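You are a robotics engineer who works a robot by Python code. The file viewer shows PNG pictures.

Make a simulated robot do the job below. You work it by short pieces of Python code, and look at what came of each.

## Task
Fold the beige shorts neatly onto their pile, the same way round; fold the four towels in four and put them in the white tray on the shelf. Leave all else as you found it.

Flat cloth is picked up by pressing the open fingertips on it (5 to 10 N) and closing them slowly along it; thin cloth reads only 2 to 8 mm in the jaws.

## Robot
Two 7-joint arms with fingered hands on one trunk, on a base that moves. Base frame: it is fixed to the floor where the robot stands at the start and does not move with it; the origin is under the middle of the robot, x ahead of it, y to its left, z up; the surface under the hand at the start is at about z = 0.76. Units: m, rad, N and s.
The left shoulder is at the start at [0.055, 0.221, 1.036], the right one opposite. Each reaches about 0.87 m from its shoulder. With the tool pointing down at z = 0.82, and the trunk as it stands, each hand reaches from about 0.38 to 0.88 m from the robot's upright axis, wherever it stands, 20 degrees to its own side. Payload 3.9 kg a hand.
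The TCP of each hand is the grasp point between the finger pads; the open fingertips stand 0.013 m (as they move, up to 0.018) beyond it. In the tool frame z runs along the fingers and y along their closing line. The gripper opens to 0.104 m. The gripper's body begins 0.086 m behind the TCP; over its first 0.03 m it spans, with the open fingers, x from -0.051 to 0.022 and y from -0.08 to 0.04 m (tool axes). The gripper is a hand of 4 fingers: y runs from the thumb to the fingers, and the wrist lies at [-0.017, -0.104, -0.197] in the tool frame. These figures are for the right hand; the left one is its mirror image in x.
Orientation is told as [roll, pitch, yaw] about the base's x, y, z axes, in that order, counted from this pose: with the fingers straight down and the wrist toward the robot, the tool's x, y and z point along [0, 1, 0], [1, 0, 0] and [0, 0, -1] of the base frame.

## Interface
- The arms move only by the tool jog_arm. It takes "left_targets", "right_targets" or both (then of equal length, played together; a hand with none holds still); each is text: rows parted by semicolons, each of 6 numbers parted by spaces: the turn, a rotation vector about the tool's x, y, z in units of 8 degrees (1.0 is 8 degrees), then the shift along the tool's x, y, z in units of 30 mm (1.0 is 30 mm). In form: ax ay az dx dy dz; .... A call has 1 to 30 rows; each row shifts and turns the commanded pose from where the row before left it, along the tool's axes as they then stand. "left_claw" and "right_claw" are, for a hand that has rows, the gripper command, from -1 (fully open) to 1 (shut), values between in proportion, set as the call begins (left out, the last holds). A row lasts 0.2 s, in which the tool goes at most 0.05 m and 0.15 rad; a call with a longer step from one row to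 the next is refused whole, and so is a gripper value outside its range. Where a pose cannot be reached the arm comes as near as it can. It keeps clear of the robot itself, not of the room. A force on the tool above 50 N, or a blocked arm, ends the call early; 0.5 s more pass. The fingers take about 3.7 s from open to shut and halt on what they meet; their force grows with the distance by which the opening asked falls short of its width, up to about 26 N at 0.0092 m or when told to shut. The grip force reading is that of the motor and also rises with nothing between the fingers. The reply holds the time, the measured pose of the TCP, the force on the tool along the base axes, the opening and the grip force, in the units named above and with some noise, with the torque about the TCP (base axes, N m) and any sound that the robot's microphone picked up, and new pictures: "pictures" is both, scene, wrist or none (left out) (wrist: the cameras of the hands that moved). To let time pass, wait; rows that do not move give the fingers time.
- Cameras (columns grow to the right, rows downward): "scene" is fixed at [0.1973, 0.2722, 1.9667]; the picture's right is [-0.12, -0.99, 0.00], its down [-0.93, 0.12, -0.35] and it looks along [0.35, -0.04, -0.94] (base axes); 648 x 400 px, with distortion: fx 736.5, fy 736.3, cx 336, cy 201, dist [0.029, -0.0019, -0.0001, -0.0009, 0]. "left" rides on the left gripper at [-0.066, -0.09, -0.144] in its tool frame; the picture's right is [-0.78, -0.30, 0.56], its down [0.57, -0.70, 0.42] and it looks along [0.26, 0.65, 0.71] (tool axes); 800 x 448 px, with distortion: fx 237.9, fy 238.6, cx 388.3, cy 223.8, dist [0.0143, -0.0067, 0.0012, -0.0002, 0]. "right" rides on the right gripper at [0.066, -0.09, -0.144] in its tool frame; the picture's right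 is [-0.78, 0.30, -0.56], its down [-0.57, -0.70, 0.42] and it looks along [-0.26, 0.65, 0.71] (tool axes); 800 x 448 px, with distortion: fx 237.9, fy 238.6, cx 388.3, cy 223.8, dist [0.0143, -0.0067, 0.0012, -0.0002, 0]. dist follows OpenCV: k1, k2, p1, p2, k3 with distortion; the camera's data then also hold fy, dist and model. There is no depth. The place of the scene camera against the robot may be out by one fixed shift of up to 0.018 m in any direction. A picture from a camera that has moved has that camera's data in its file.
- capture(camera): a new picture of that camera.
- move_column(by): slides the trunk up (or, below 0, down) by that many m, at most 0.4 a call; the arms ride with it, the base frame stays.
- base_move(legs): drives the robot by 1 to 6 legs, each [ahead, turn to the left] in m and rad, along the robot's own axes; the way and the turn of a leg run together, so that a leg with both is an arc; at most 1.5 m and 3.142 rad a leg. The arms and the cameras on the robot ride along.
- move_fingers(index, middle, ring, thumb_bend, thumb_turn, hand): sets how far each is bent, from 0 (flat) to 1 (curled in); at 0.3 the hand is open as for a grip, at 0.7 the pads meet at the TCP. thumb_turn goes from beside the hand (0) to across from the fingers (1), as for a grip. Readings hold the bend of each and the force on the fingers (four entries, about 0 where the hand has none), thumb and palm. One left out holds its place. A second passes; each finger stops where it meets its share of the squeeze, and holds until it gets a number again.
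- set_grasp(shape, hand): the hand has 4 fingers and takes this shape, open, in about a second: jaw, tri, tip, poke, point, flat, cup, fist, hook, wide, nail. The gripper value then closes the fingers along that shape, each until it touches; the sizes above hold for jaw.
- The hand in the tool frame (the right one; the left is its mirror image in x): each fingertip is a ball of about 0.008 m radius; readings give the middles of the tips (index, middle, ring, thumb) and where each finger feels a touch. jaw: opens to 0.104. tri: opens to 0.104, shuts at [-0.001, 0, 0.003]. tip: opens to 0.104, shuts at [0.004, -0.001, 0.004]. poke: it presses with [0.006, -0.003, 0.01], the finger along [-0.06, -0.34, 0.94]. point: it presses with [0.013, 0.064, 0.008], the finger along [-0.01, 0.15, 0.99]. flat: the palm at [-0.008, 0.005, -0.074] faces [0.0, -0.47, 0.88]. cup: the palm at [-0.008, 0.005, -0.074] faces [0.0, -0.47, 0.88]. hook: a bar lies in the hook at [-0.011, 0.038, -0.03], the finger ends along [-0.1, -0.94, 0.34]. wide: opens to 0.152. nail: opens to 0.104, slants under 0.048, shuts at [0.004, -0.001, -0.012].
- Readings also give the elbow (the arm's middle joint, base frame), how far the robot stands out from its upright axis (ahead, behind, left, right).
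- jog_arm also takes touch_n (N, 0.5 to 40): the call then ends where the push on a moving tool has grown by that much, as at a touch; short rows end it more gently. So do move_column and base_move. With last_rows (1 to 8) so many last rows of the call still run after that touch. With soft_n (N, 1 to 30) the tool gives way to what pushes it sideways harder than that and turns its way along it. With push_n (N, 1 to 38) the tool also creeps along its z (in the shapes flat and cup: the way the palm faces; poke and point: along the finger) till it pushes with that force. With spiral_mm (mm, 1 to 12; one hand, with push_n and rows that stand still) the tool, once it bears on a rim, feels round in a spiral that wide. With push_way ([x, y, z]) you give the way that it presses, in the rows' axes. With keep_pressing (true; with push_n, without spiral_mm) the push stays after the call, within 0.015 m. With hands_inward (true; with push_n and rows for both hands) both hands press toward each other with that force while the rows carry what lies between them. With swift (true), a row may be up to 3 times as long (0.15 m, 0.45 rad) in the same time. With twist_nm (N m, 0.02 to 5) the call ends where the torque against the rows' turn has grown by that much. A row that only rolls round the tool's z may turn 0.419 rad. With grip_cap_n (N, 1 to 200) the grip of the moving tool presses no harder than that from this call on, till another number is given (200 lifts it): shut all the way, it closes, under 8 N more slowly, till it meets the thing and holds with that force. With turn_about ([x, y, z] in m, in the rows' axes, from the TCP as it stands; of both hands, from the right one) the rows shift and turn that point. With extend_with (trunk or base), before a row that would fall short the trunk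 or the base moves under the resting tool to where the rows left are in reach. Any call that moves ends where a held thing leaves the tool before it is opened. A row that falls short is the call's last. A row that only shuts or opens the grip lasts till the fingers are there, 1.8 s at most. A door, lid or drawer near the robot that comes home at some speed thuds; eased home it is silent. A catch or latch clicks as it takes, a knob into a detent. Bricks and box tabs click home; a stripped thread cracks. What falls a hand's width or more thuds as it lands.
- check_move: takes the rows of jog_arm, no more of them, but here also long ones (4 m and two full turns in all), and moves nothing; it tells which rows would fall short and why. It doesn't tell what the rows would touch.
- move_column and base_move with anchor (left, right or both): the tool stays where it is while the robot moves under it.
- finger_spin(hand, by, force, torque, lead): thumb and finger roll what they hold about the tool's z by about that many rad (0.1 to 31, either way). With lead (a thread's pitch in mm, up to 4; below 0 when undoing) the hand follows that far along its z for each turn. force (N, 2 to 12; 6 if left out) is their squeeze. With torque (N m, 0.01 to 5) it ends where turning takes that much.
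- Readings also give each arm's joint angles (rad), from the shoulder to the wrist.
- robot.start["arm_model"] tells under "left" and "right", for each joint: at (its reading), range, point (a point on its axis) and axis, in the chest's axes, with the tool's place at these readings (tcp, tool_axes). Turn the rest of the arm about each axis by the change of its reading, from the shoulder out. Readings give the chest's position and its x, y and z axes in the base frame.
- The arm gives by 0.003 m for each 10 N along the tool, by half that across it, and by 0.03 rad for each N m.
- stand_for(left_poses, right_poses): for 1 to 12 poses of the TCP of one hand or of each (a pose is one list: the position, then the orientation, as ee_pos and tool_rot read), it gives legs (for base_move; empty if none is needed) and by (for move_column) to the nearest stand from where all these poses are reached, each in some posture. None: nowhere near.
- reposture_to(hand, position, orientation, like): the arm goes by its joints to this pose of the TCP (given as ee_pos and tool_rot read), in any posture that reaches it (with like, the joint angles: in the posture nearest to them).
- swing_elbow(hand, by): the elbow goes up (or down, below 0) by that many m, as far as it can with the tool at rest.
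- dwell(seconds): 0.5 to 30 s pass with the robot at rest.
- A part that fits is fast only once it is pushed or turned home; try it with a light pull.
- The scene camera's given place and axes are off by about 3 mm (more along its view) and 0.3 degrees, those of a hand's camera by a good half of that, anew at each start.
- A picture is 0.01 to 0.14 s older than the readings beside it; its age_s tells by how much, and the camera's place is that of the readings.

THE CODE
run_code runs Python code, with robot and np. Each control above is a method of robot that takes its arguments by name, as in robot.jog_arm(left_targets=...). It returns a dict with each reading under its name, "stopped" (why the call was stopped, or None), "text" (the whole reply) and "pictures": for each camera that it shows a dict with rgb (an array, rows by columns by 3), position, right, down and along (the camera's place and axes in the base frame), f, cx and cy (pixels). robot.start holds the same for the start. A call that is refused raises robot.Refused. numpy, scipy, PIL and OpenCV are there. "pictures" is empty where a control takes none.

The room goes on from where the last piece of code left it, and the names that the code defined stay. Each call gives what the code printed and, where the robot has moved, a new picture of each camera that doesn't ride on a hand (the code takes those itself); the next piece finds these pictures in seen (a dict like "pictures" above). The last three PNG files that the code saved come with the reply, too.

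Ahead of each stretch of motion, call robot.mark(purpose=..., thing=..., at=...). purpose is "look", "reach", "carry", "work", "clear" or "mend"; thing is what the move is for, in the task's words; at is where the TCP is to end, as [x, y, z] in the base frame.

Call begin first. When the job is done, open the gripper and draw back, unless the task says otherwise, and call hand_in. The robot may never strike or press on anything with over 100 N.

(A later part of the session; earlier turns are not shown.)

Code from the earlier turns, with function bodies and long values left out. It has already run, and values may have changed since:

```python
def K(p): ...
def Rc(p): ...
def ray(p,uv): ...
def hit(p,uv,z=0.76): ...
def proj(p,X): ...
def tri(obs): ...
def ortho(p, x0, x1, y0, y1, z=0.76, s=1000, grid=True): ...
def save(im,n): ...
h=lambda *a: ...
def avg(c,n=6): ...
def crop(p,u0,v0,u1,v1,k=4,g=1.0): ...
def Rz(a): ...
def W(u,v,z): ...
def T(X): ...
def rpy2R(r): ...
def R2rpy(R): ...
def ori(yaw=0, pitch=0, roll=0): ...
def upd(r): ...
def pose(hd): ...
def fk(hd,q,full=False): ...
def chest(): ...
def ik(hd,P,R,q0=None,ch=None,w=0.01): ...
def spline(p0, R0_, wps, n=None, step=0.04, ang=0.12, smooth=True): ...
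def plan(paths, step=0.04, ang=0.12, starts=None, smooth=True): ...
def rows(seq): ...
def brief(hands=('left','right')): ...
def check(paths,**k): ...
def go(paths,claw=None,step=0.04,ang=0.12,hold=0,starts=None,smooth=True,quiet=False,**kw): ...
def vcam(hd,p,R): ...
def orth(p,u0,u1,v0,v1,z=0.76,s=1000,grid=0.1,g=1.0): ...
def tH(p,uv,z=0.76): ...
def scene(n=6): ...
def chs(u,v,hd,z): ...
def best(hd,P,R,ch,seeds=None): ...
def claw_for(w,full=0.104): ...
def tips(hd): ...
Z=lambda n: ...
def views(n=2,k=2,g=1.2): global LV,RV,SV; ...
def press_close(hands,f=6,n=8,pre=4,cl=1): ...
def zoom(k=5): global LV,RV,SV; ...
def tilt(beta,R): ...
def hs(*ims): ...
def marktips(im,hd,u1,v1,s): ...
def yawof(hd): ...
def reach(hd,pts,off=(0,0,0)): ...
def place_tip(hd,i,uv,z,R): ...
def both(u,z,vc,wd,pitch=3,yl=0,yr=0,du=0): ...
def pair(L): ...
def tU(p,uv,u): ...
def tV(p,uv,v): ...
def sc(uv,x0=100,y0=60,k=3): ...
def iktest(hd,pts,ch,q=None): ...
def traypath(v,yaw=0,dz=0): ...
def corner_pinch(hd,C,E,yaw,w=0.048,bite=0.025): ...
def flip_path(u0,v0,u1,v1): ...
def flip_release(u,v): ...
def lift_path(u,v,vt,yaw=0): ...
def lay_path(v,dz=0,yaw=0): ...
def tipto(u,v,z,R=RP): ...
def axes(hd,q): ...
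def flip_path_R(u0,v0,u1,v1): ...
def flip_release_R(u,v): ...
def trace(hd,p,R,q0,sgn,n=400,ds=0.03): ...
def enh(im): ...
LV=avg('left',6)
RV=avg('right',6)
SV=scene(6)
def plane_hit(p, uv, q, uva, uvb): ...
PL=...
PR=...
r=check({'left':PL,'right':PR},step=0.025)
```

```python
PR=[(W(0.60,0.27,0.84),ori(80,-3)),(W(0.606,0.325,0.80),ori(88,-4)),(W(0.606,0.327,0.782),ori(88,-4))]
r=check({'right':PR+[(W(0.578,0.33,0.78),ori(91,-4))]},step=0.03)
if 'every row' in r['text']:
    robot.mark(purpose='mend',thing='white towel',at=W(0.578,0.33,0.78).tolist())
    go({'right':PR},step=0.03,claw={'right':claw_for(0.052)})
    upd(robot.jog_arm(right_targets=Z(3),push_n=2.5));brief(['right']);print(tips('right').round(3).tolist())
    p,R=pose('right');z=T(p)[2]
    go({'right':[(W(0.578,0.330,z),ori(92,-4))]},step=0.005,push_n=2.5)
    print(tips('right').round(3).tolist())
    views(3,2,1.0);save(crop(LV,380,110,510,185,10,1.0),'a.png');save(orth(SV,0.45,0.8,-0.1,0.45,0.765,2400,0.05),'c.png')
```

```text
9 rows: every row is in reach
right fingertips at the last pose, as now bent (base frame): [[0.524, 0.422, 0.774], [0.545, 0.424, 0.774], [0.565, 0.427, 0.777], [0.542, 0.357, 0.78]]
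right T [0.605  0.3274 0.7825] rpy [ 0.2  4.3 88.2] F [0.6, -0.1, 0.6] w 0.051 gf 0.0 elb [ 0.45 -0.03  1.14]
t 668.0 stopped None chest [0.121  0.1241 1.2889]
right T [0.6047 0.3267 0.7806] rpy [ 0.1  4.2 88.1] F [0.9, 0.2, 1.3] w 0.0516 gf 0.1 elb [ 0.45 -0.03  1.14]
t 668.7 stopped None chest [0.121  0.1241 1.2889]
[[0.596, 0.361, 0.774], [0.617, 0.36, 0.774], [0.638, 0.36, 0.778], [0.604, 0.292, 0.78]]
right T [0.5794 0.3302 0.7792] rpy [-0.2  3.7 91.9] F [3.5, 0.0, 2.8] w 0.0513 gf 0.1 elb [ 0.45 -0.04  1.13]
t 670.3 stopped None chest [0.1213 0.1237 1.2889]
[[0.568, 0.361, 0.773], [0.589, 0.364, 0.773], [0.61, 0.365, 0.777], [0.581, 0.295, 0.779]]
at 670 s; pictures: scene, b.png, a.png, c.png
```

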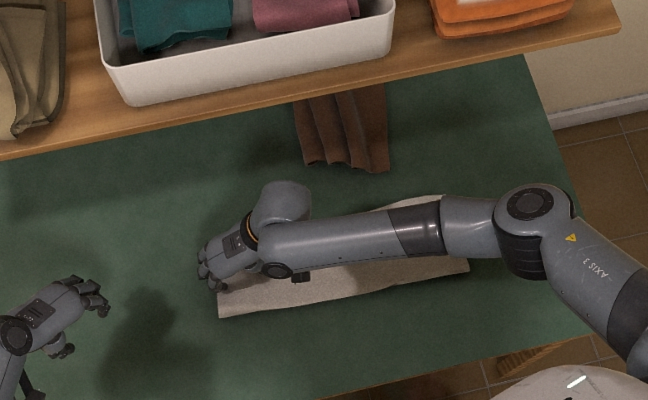

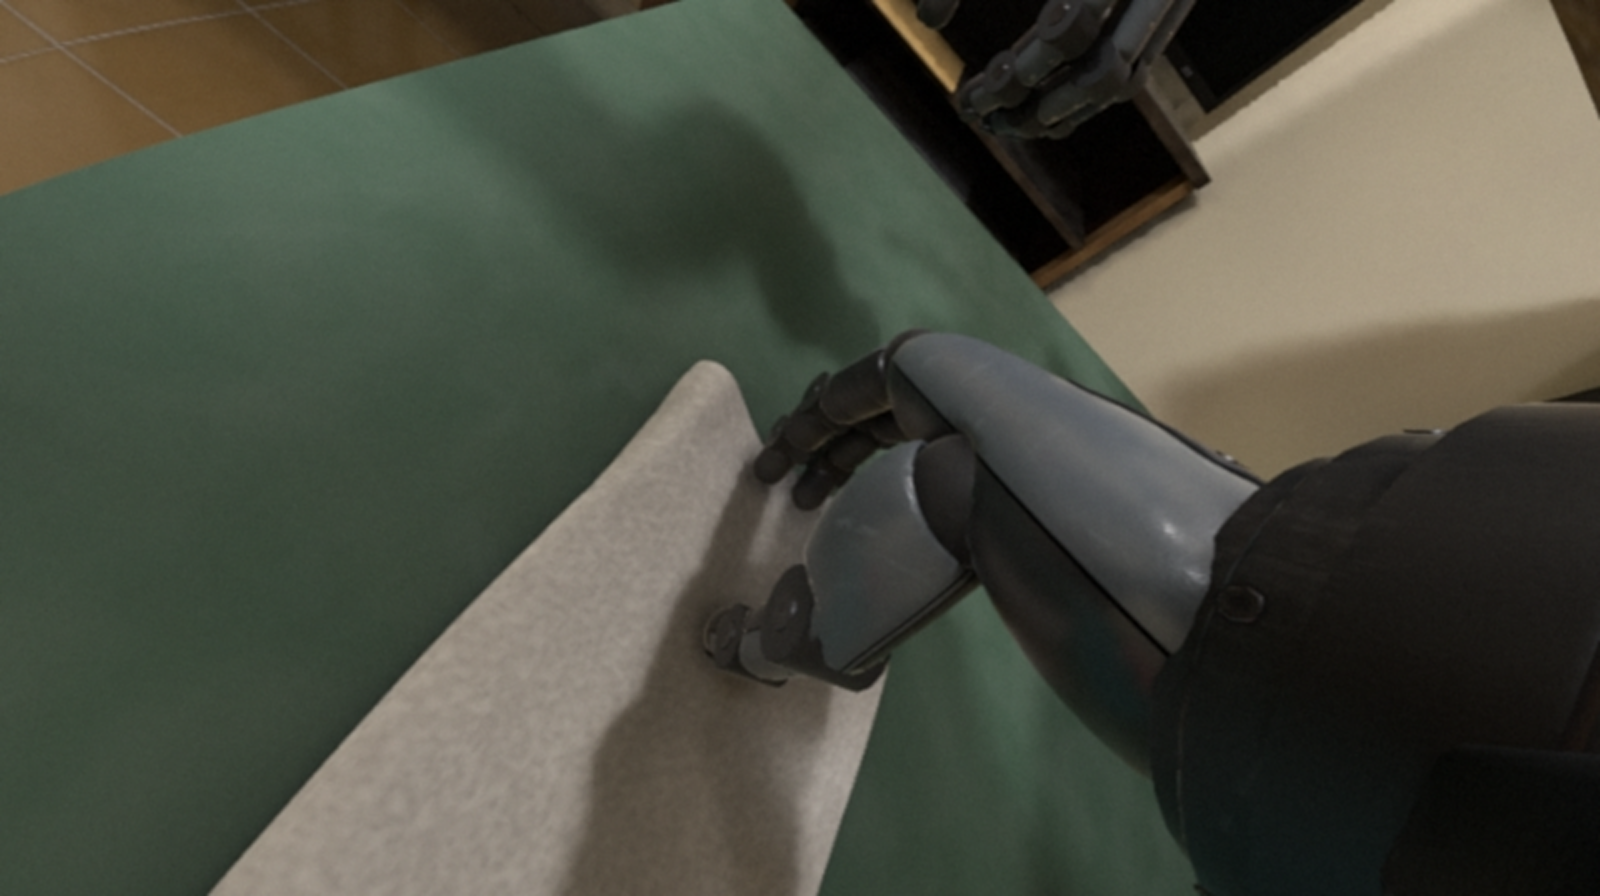

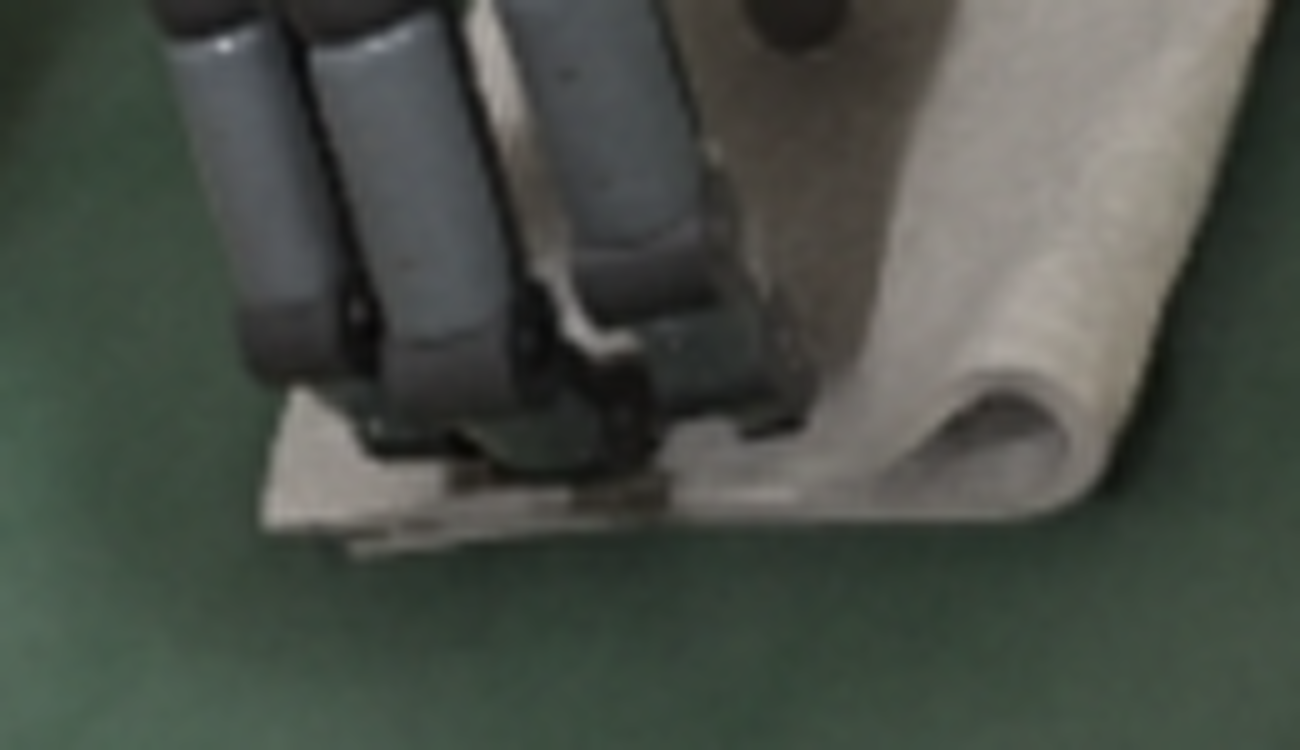

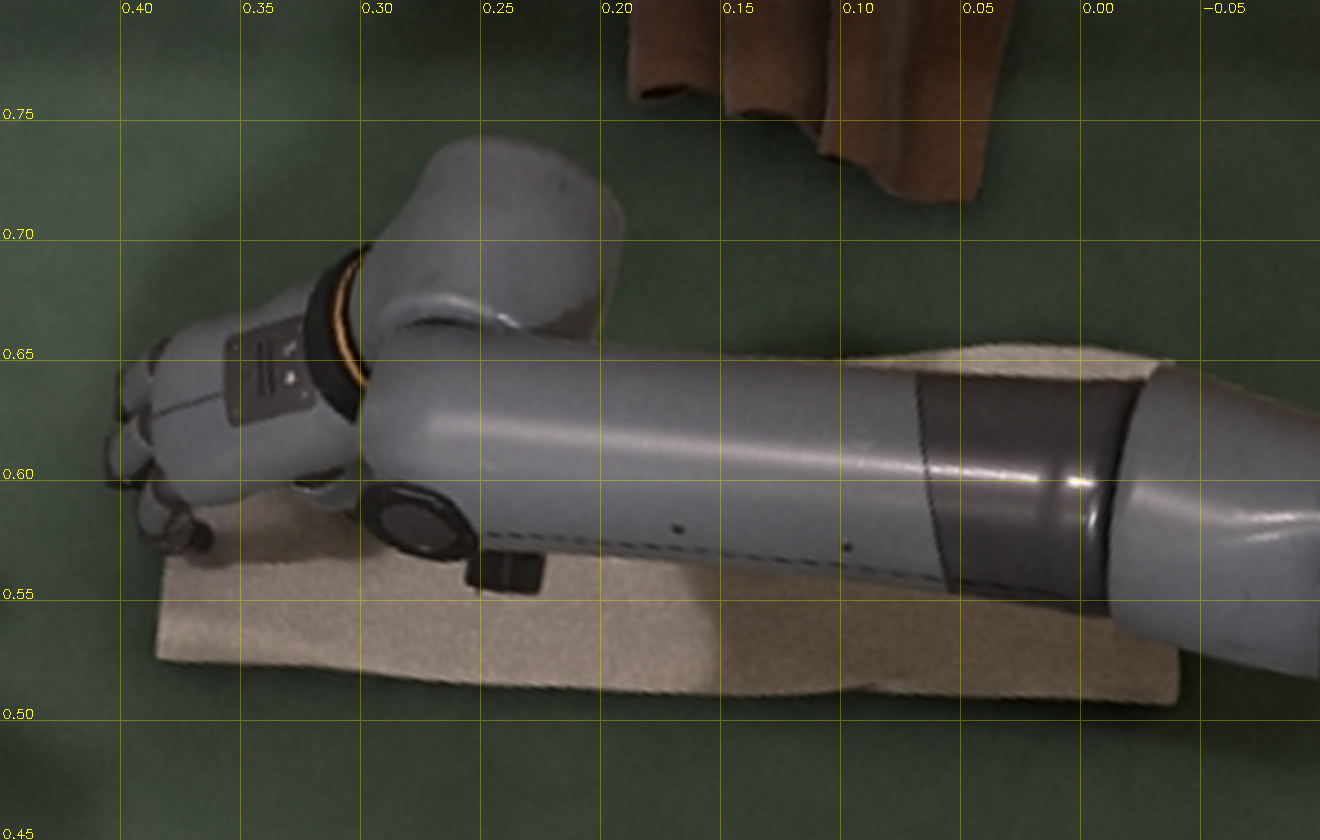

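```python
u0,v0=0.591,0.360
robot.mark(purpose='reach',thing='white towel',at=W(u0,v0,0.775).tolist())
go({'right':[(W(0.582,0.335,0.792),ori(91,-4)),(W(u0,v0-0.004,0.792),ori(89,-4)),(W(u0,v0,0.779),ori(88,-4))]},step=0.015)
press_close(['right'],f=6,n=6,pre=4)
views(2,2,1.0);save(crop(LV,380,110,510,185,10,1.0),'a.png')
```

```text
right T [0.5894 0.3601 0.7787] rpy [ 0.5  4.3 88.3] F [1.2, -0.3, 0.6] w 0.0519 gf 0.0 elb [0.44 0.   1.14]
t 671.5 stopped None chest [0.1212 0.1242 1.2884]
right T [0.5897 0.36   0.7737] rpy [ 0.5  4.1 88.2] F [1.1, -0.6, 5.1] w 0.0522 gf 0.1 elb [0.44 0.01 1.14]
t 672.4 stopped None chest [0.1205 0.1238 1.2886]
right T [0.5897 0.3577 0.7733] rpy [ 0.2  4.5 88.1] F [0.8, -6.1, 7.3] w 0.0 gf 26.1 elb [0.44 0.01 1.14]
t 676.0 stopped None chest [0.1203 0.1226 1.2885]
right [[0.584, 0.354, 0.772], [0.6, 0.355, 0.771], [0.618, 0.357, 0.772], [0.59, 0.338, 0.771]]
at 676 s; pictures: scene, b.png, a.png
```

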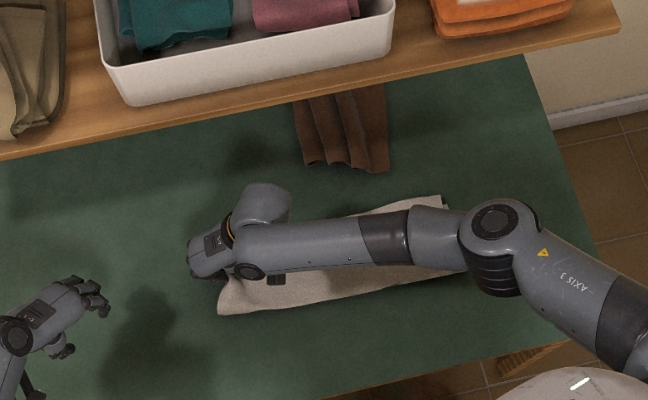

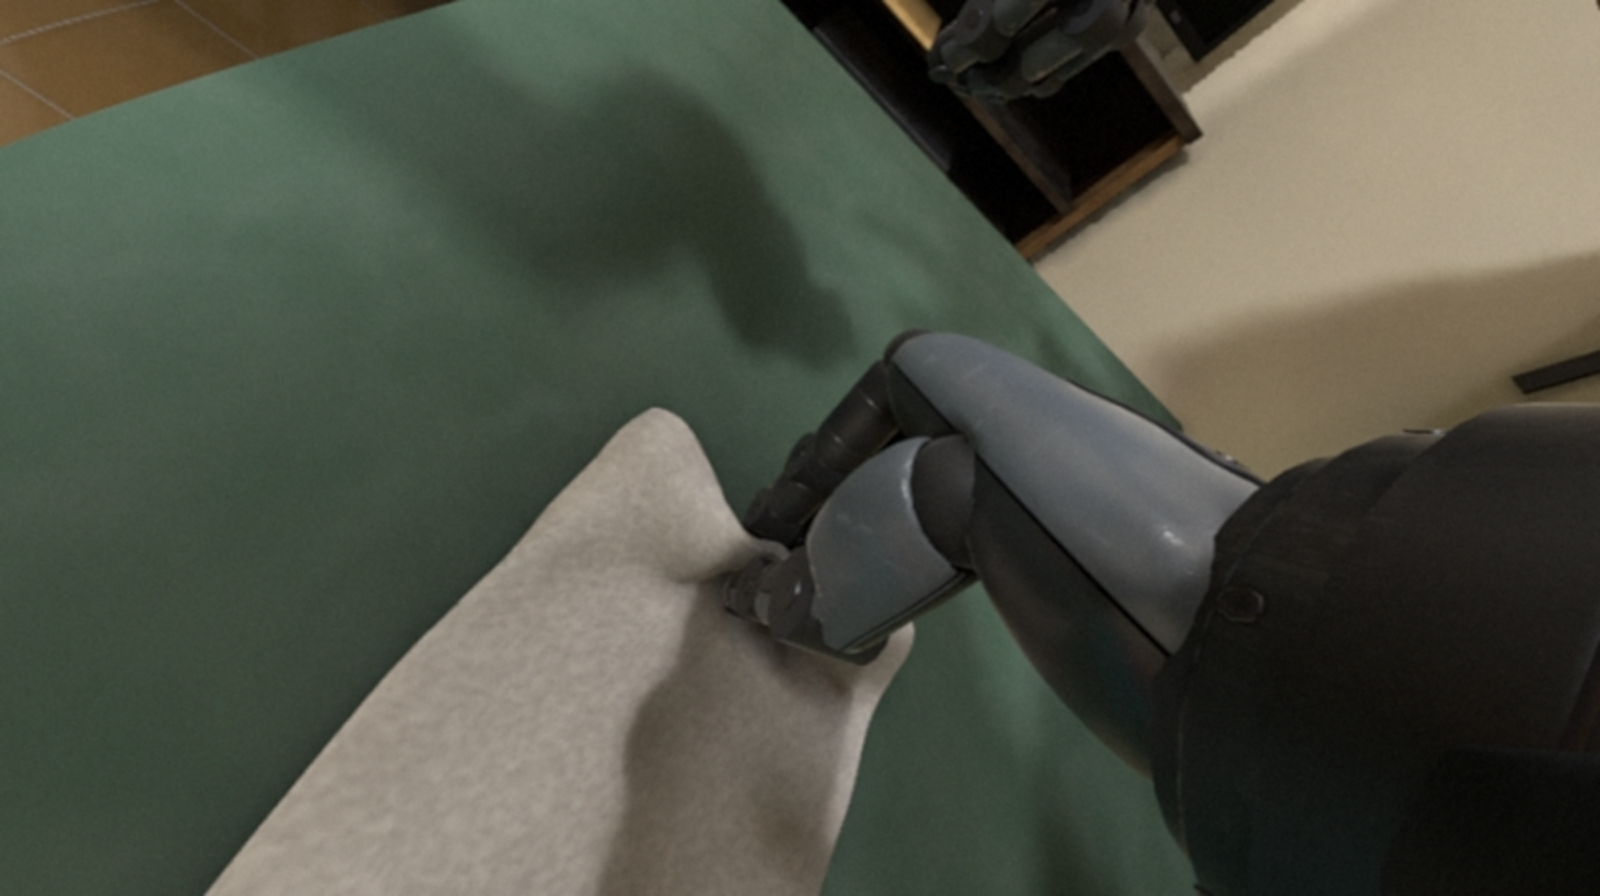

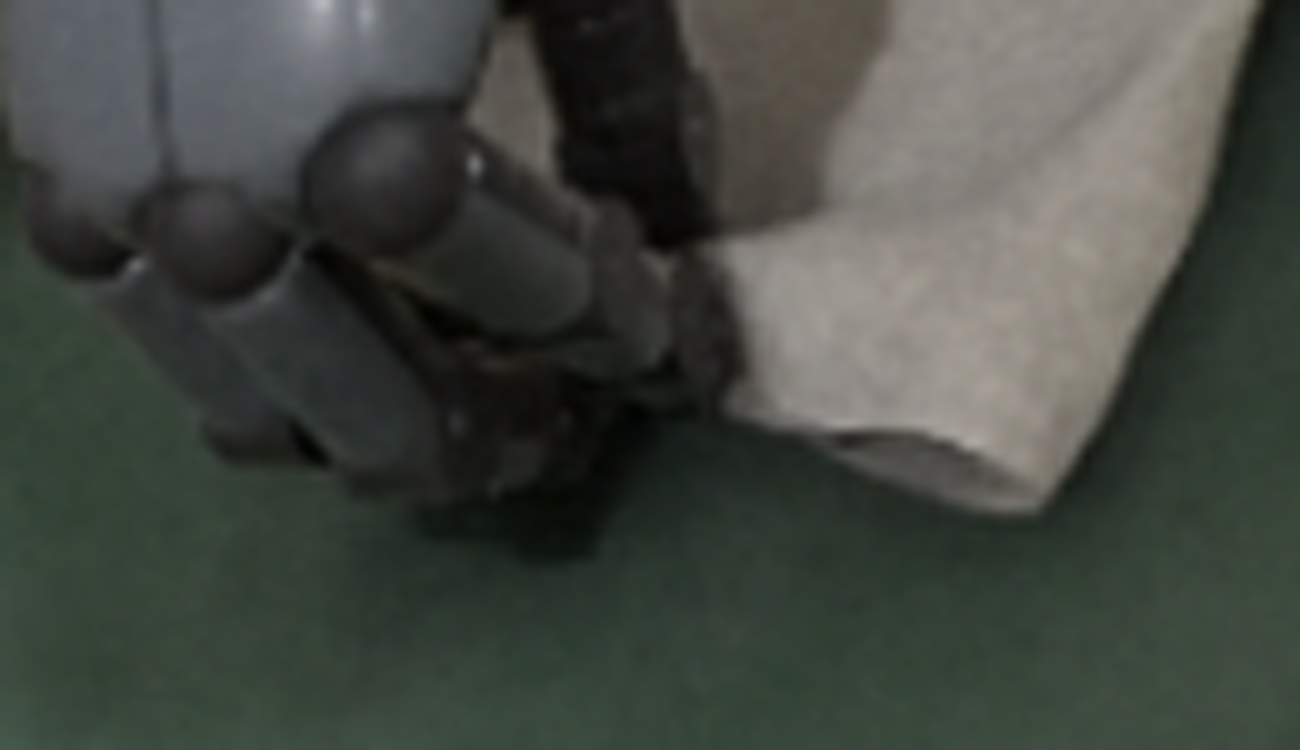

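```python
u1,v1=0.575,0.022
FP=flip_path_R(u0,v0,u1,v1)
r=check({'right':FP},step=0.022)
if 'every row' in r['text']:
    robot.mark(purpose='work',thing='white towel',at=W(u1,v1,0.803).tolist())
    go({'right':FP[:3]},step=0.022)
    views(2,2,1.0);save(crop(LV,380,10,580,160,7,1.0),'a.png')
```

```text
20 rows: every row is in reach
right fingertips at the last pose, as now bent (base frame): [[0.563, 0.084, 0.796], [0.58, 0.087, 0.796], [0.598, 0.09, 0.799], [0.571, 0.072, 0.786]]
right T [0.5867 0.2732 0.8781] rpy [-0.2 -8.3 90.3] F [0.9, -0.5, 0.3] w 0.0 gf 25.8 elb [ 0.47 -0.16  1.18]
t 678.0 stopped None chest [0.1212 0.1244 1.2879]
at 678 s; pictures: scene, b.png, a.png
```

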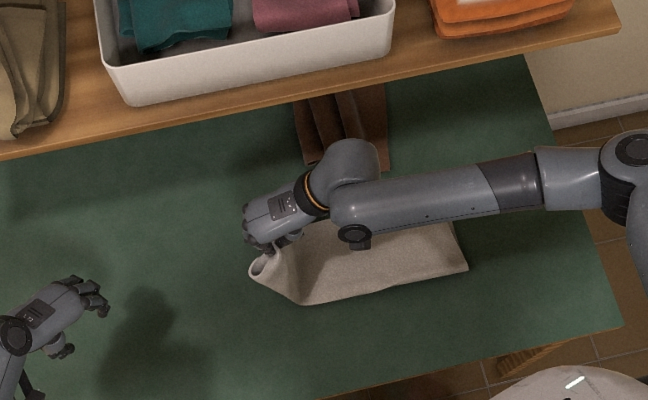

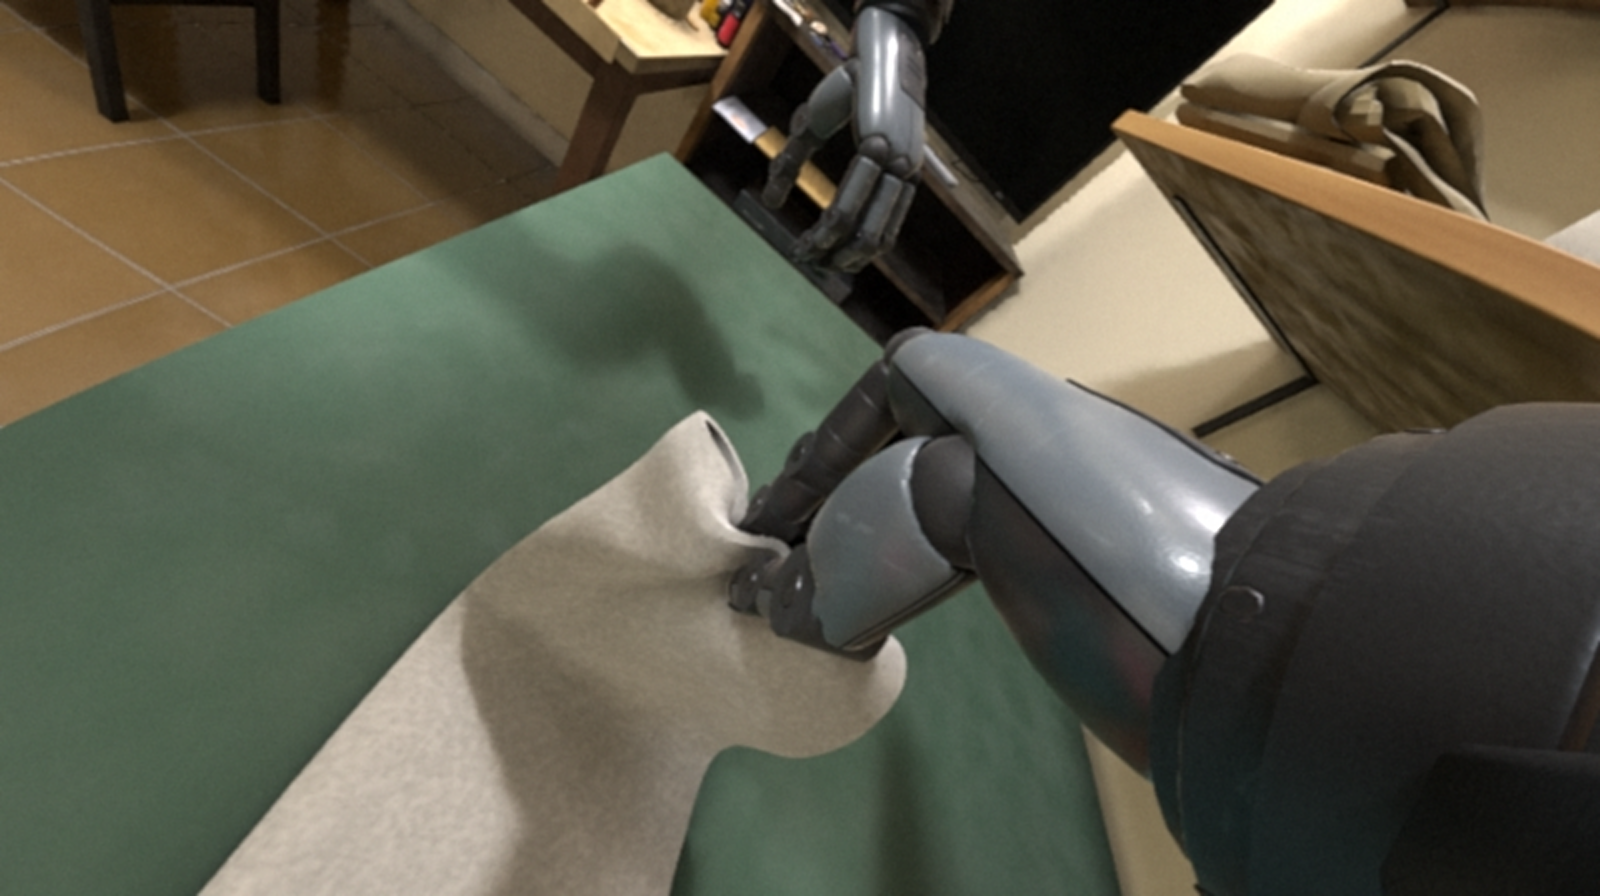

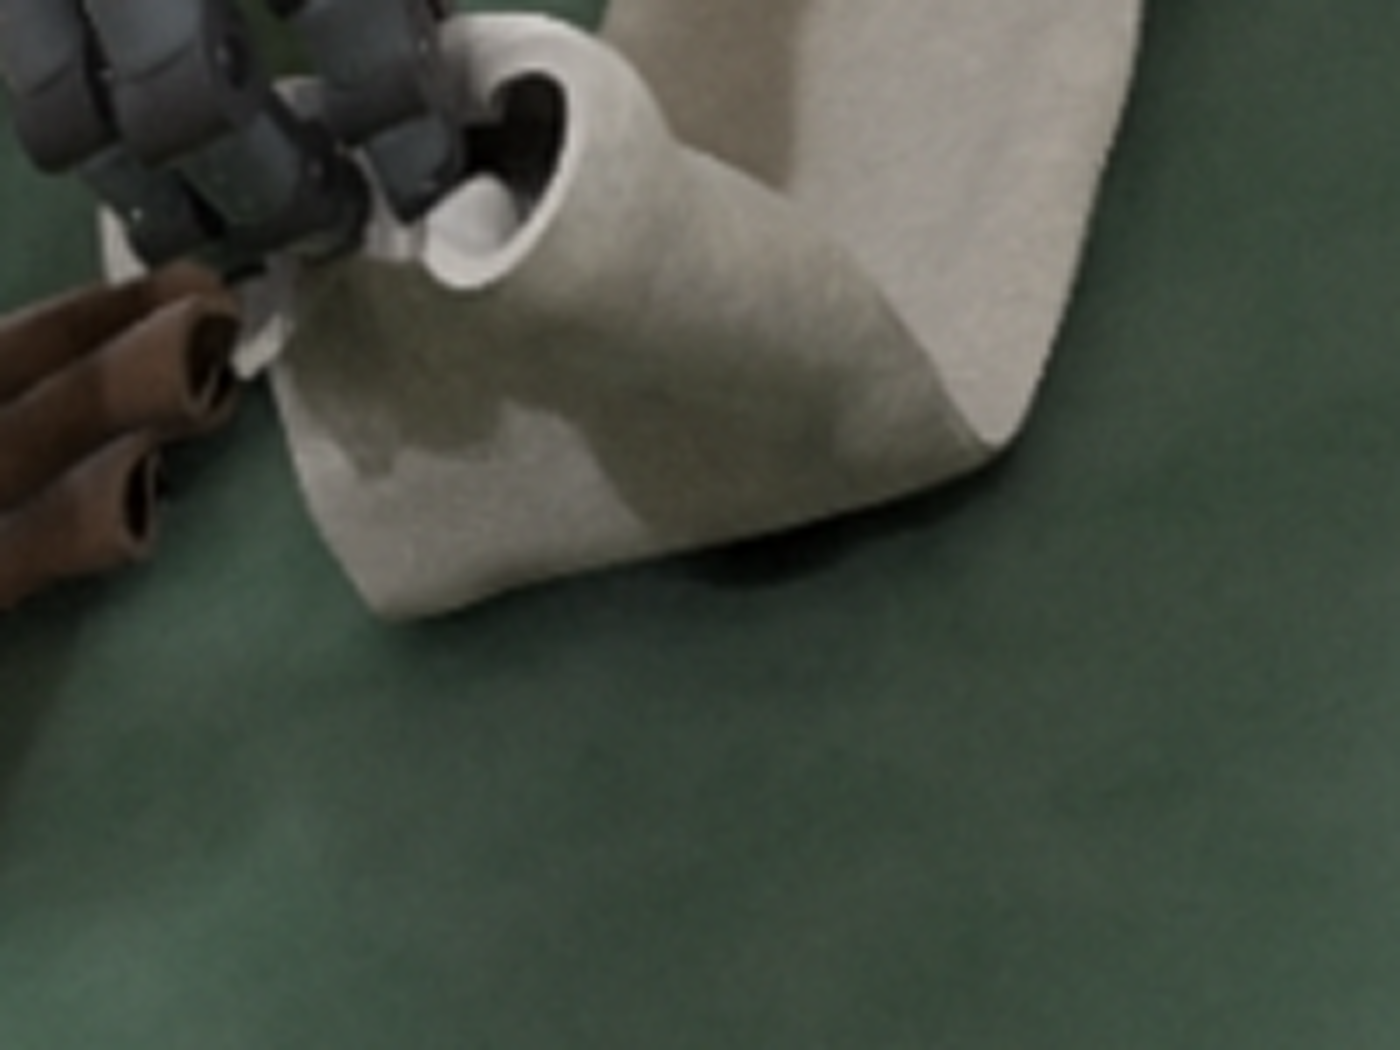

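```python
go({'right':FP[3:]},step=0.022)
views(2,2,1.0);save(crop(SV,100,60,560,400,3,1.0),'c.png');save(crop(LV,380,0,580,120,7,1.0),'a.png')
```

```text
right T [0.5737 0.0218 0.8033] rpy [  0.4 -32.9  89.5] F [-0.4, 0.2, 0.3] w 0.0 gf 26.1 elb [ 0.32 -0.29  1.11]
t 681.5 stopped None chest [0.1213 0.1238 1.289 ]
at 681 s; pictures: scene, b.png, c.png, a.png
```

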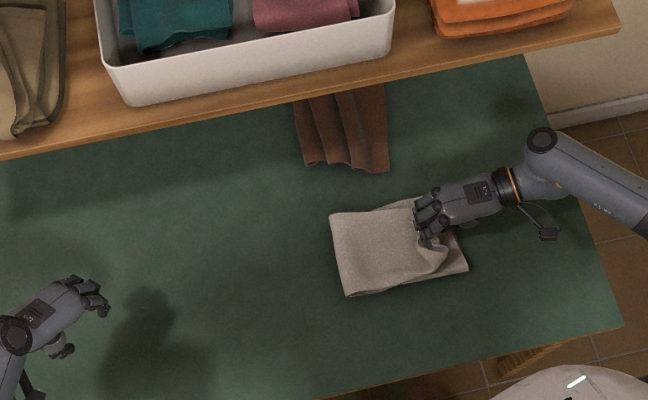

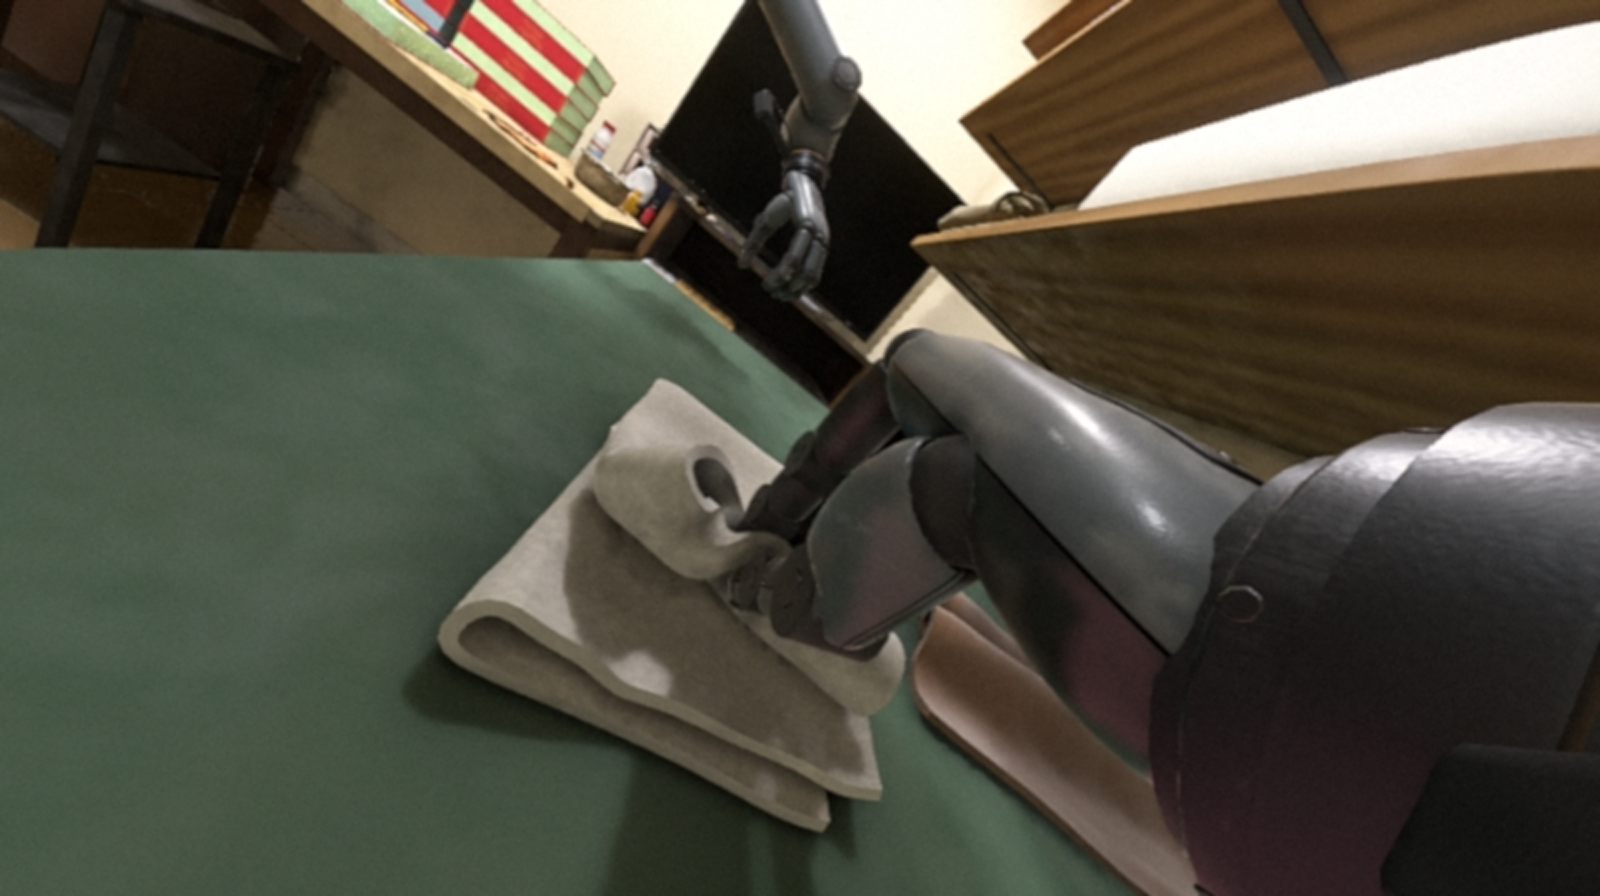

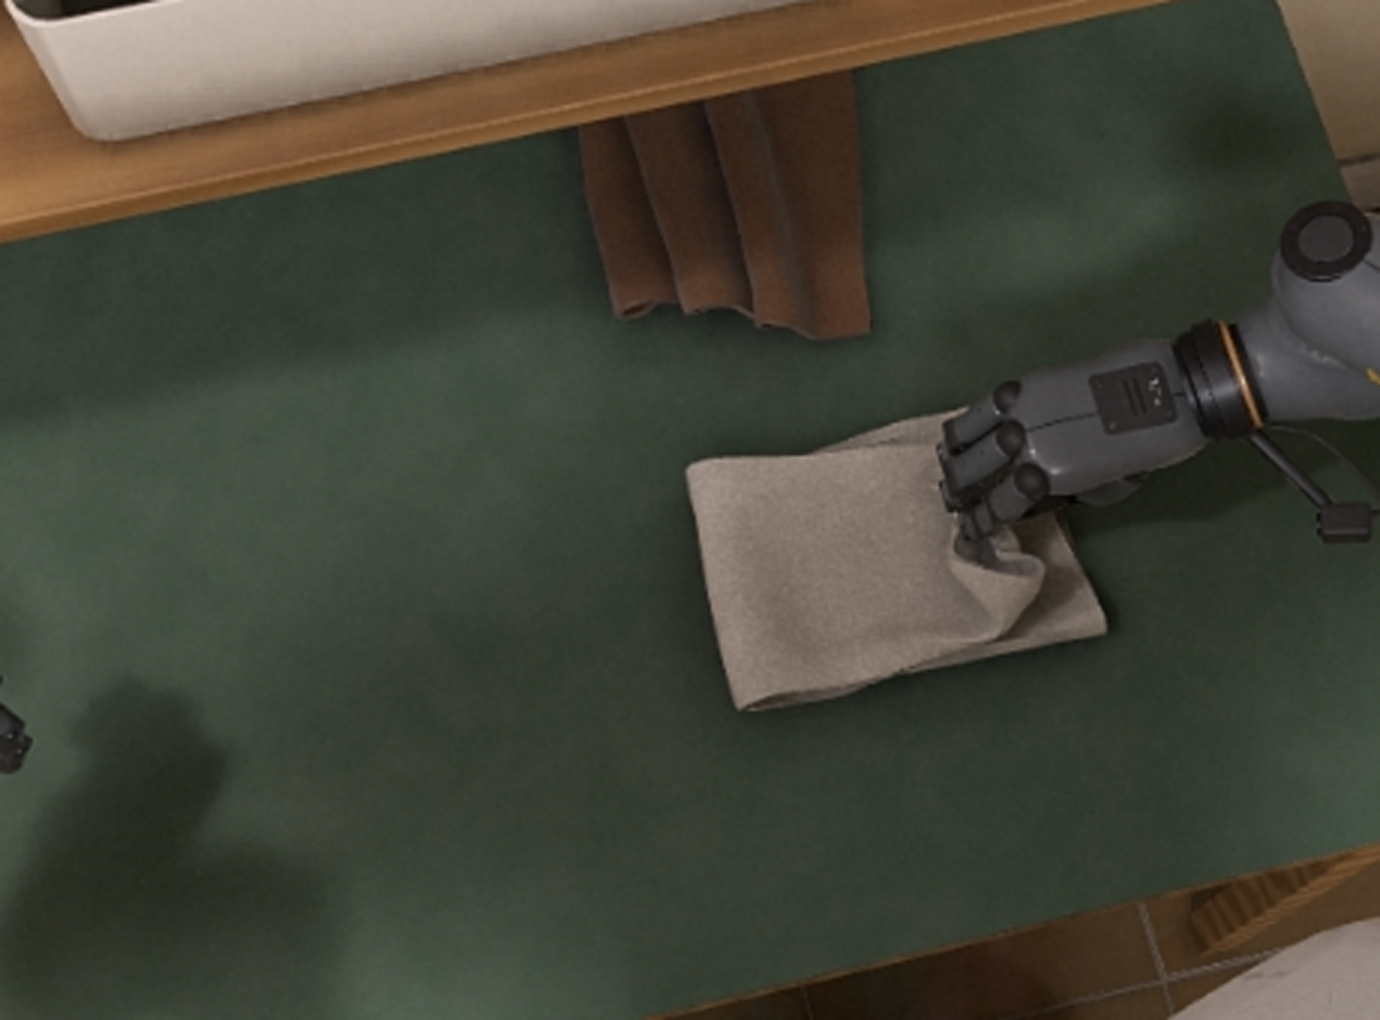

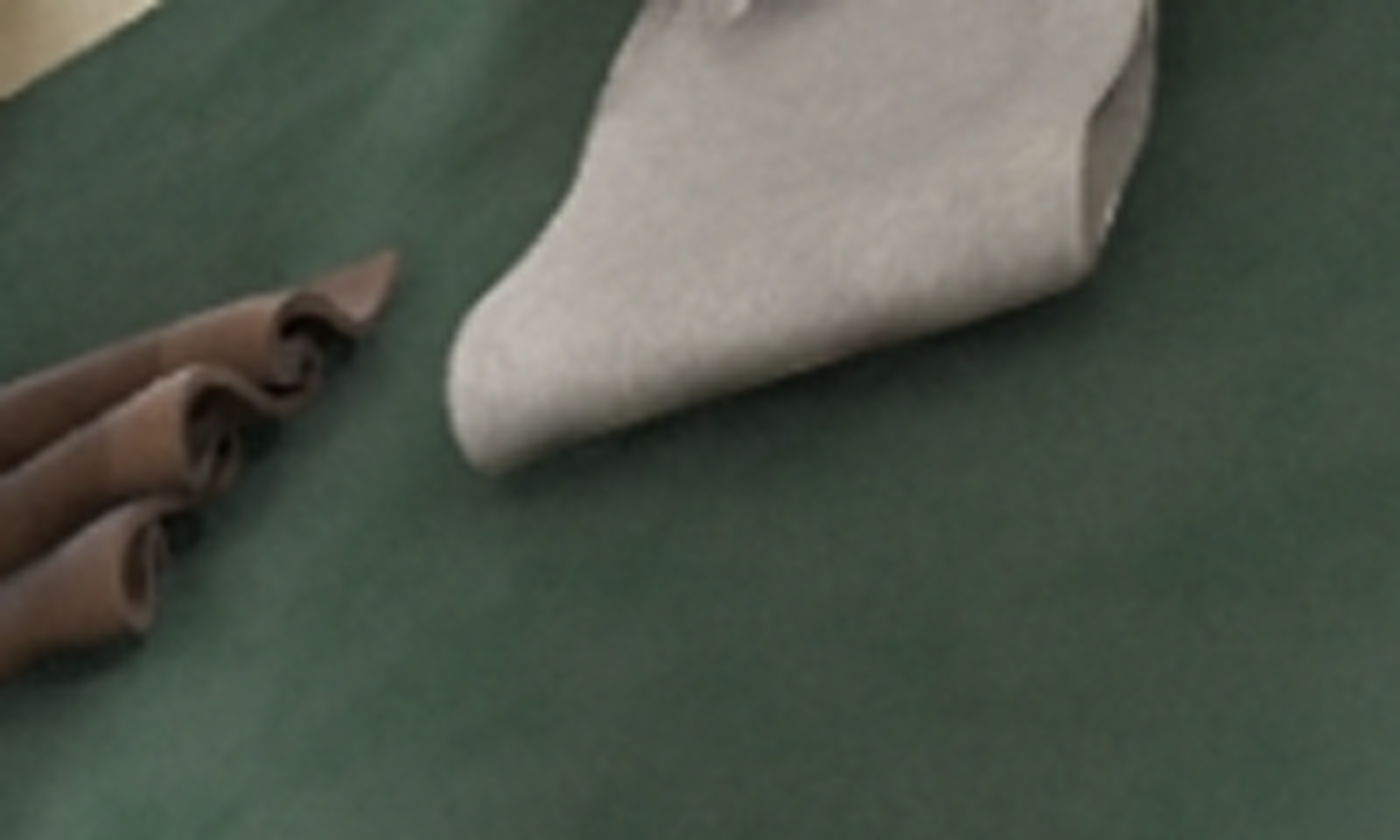

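```python
for nm,uv,z in [('cr back',(687,470),0.775),('cr front',(738,708),0.775),('cr mid',(706,590),0.775),('endfront',(1108,630),0.768)]:
    print(nm,tH(SV,sc(uv),z))
print(tH(RV,h(826,828),0.76),tH(RV,h(880,798),0.764),tH(RV,h(445,645),0.768),tH(RV,h(640,750),0.76))
```

```text
cr back [0.6525 0.1695 0.775 ]
cr front [0.511  0.1738 0.775 ]
cr mid [0.5806 0.1754 0.775 ]
endfront [ 0.508  -0.0385  0.768 ]
[ 0.6267 -0.0362  0.76  ] [ 0.6519 -0.0205  0.764 ] [ 0.5037 -0.0424  0.768 ] [ 0.5596 -0.039   0.76  ]
at 681 s; pictures: none, as the robot has not moved
```

```python
robot.mark(purpose='clear',thing='white towel',at=W(0.565,-0.11,0.845).tolist())
flip_release_R(u1,v1-0.008)
views(3,2,1.0);save(orth(SV,0.45,0.8,-0.15,0.3,0.772,2600,0.05),'c.png')
```

```text
right T [ 0.5755 -0.003   0.7914] rpy [ -0.1 -10.   90. ] F [0.7, 0.1, 0.0] w 0.0371 gf 0.0 elb [ 0.35 -0.31  1.16]
t 683.7 stopped None chest [0.1212 0.124  1.2887]
right T [ 0.5641 -0.1112  0.8449] rpy [ 0.1  0.3 80.3] F [0.5, -0.4, 0.1] w 0.0365 gf 0.1 elb [ 0.31 -0.36  1.24]
t 685.8 stopped None chest [0.1209 0.1242 1.2892]
at 686 s; pictures: scene, a.png, b.png, c.png
```

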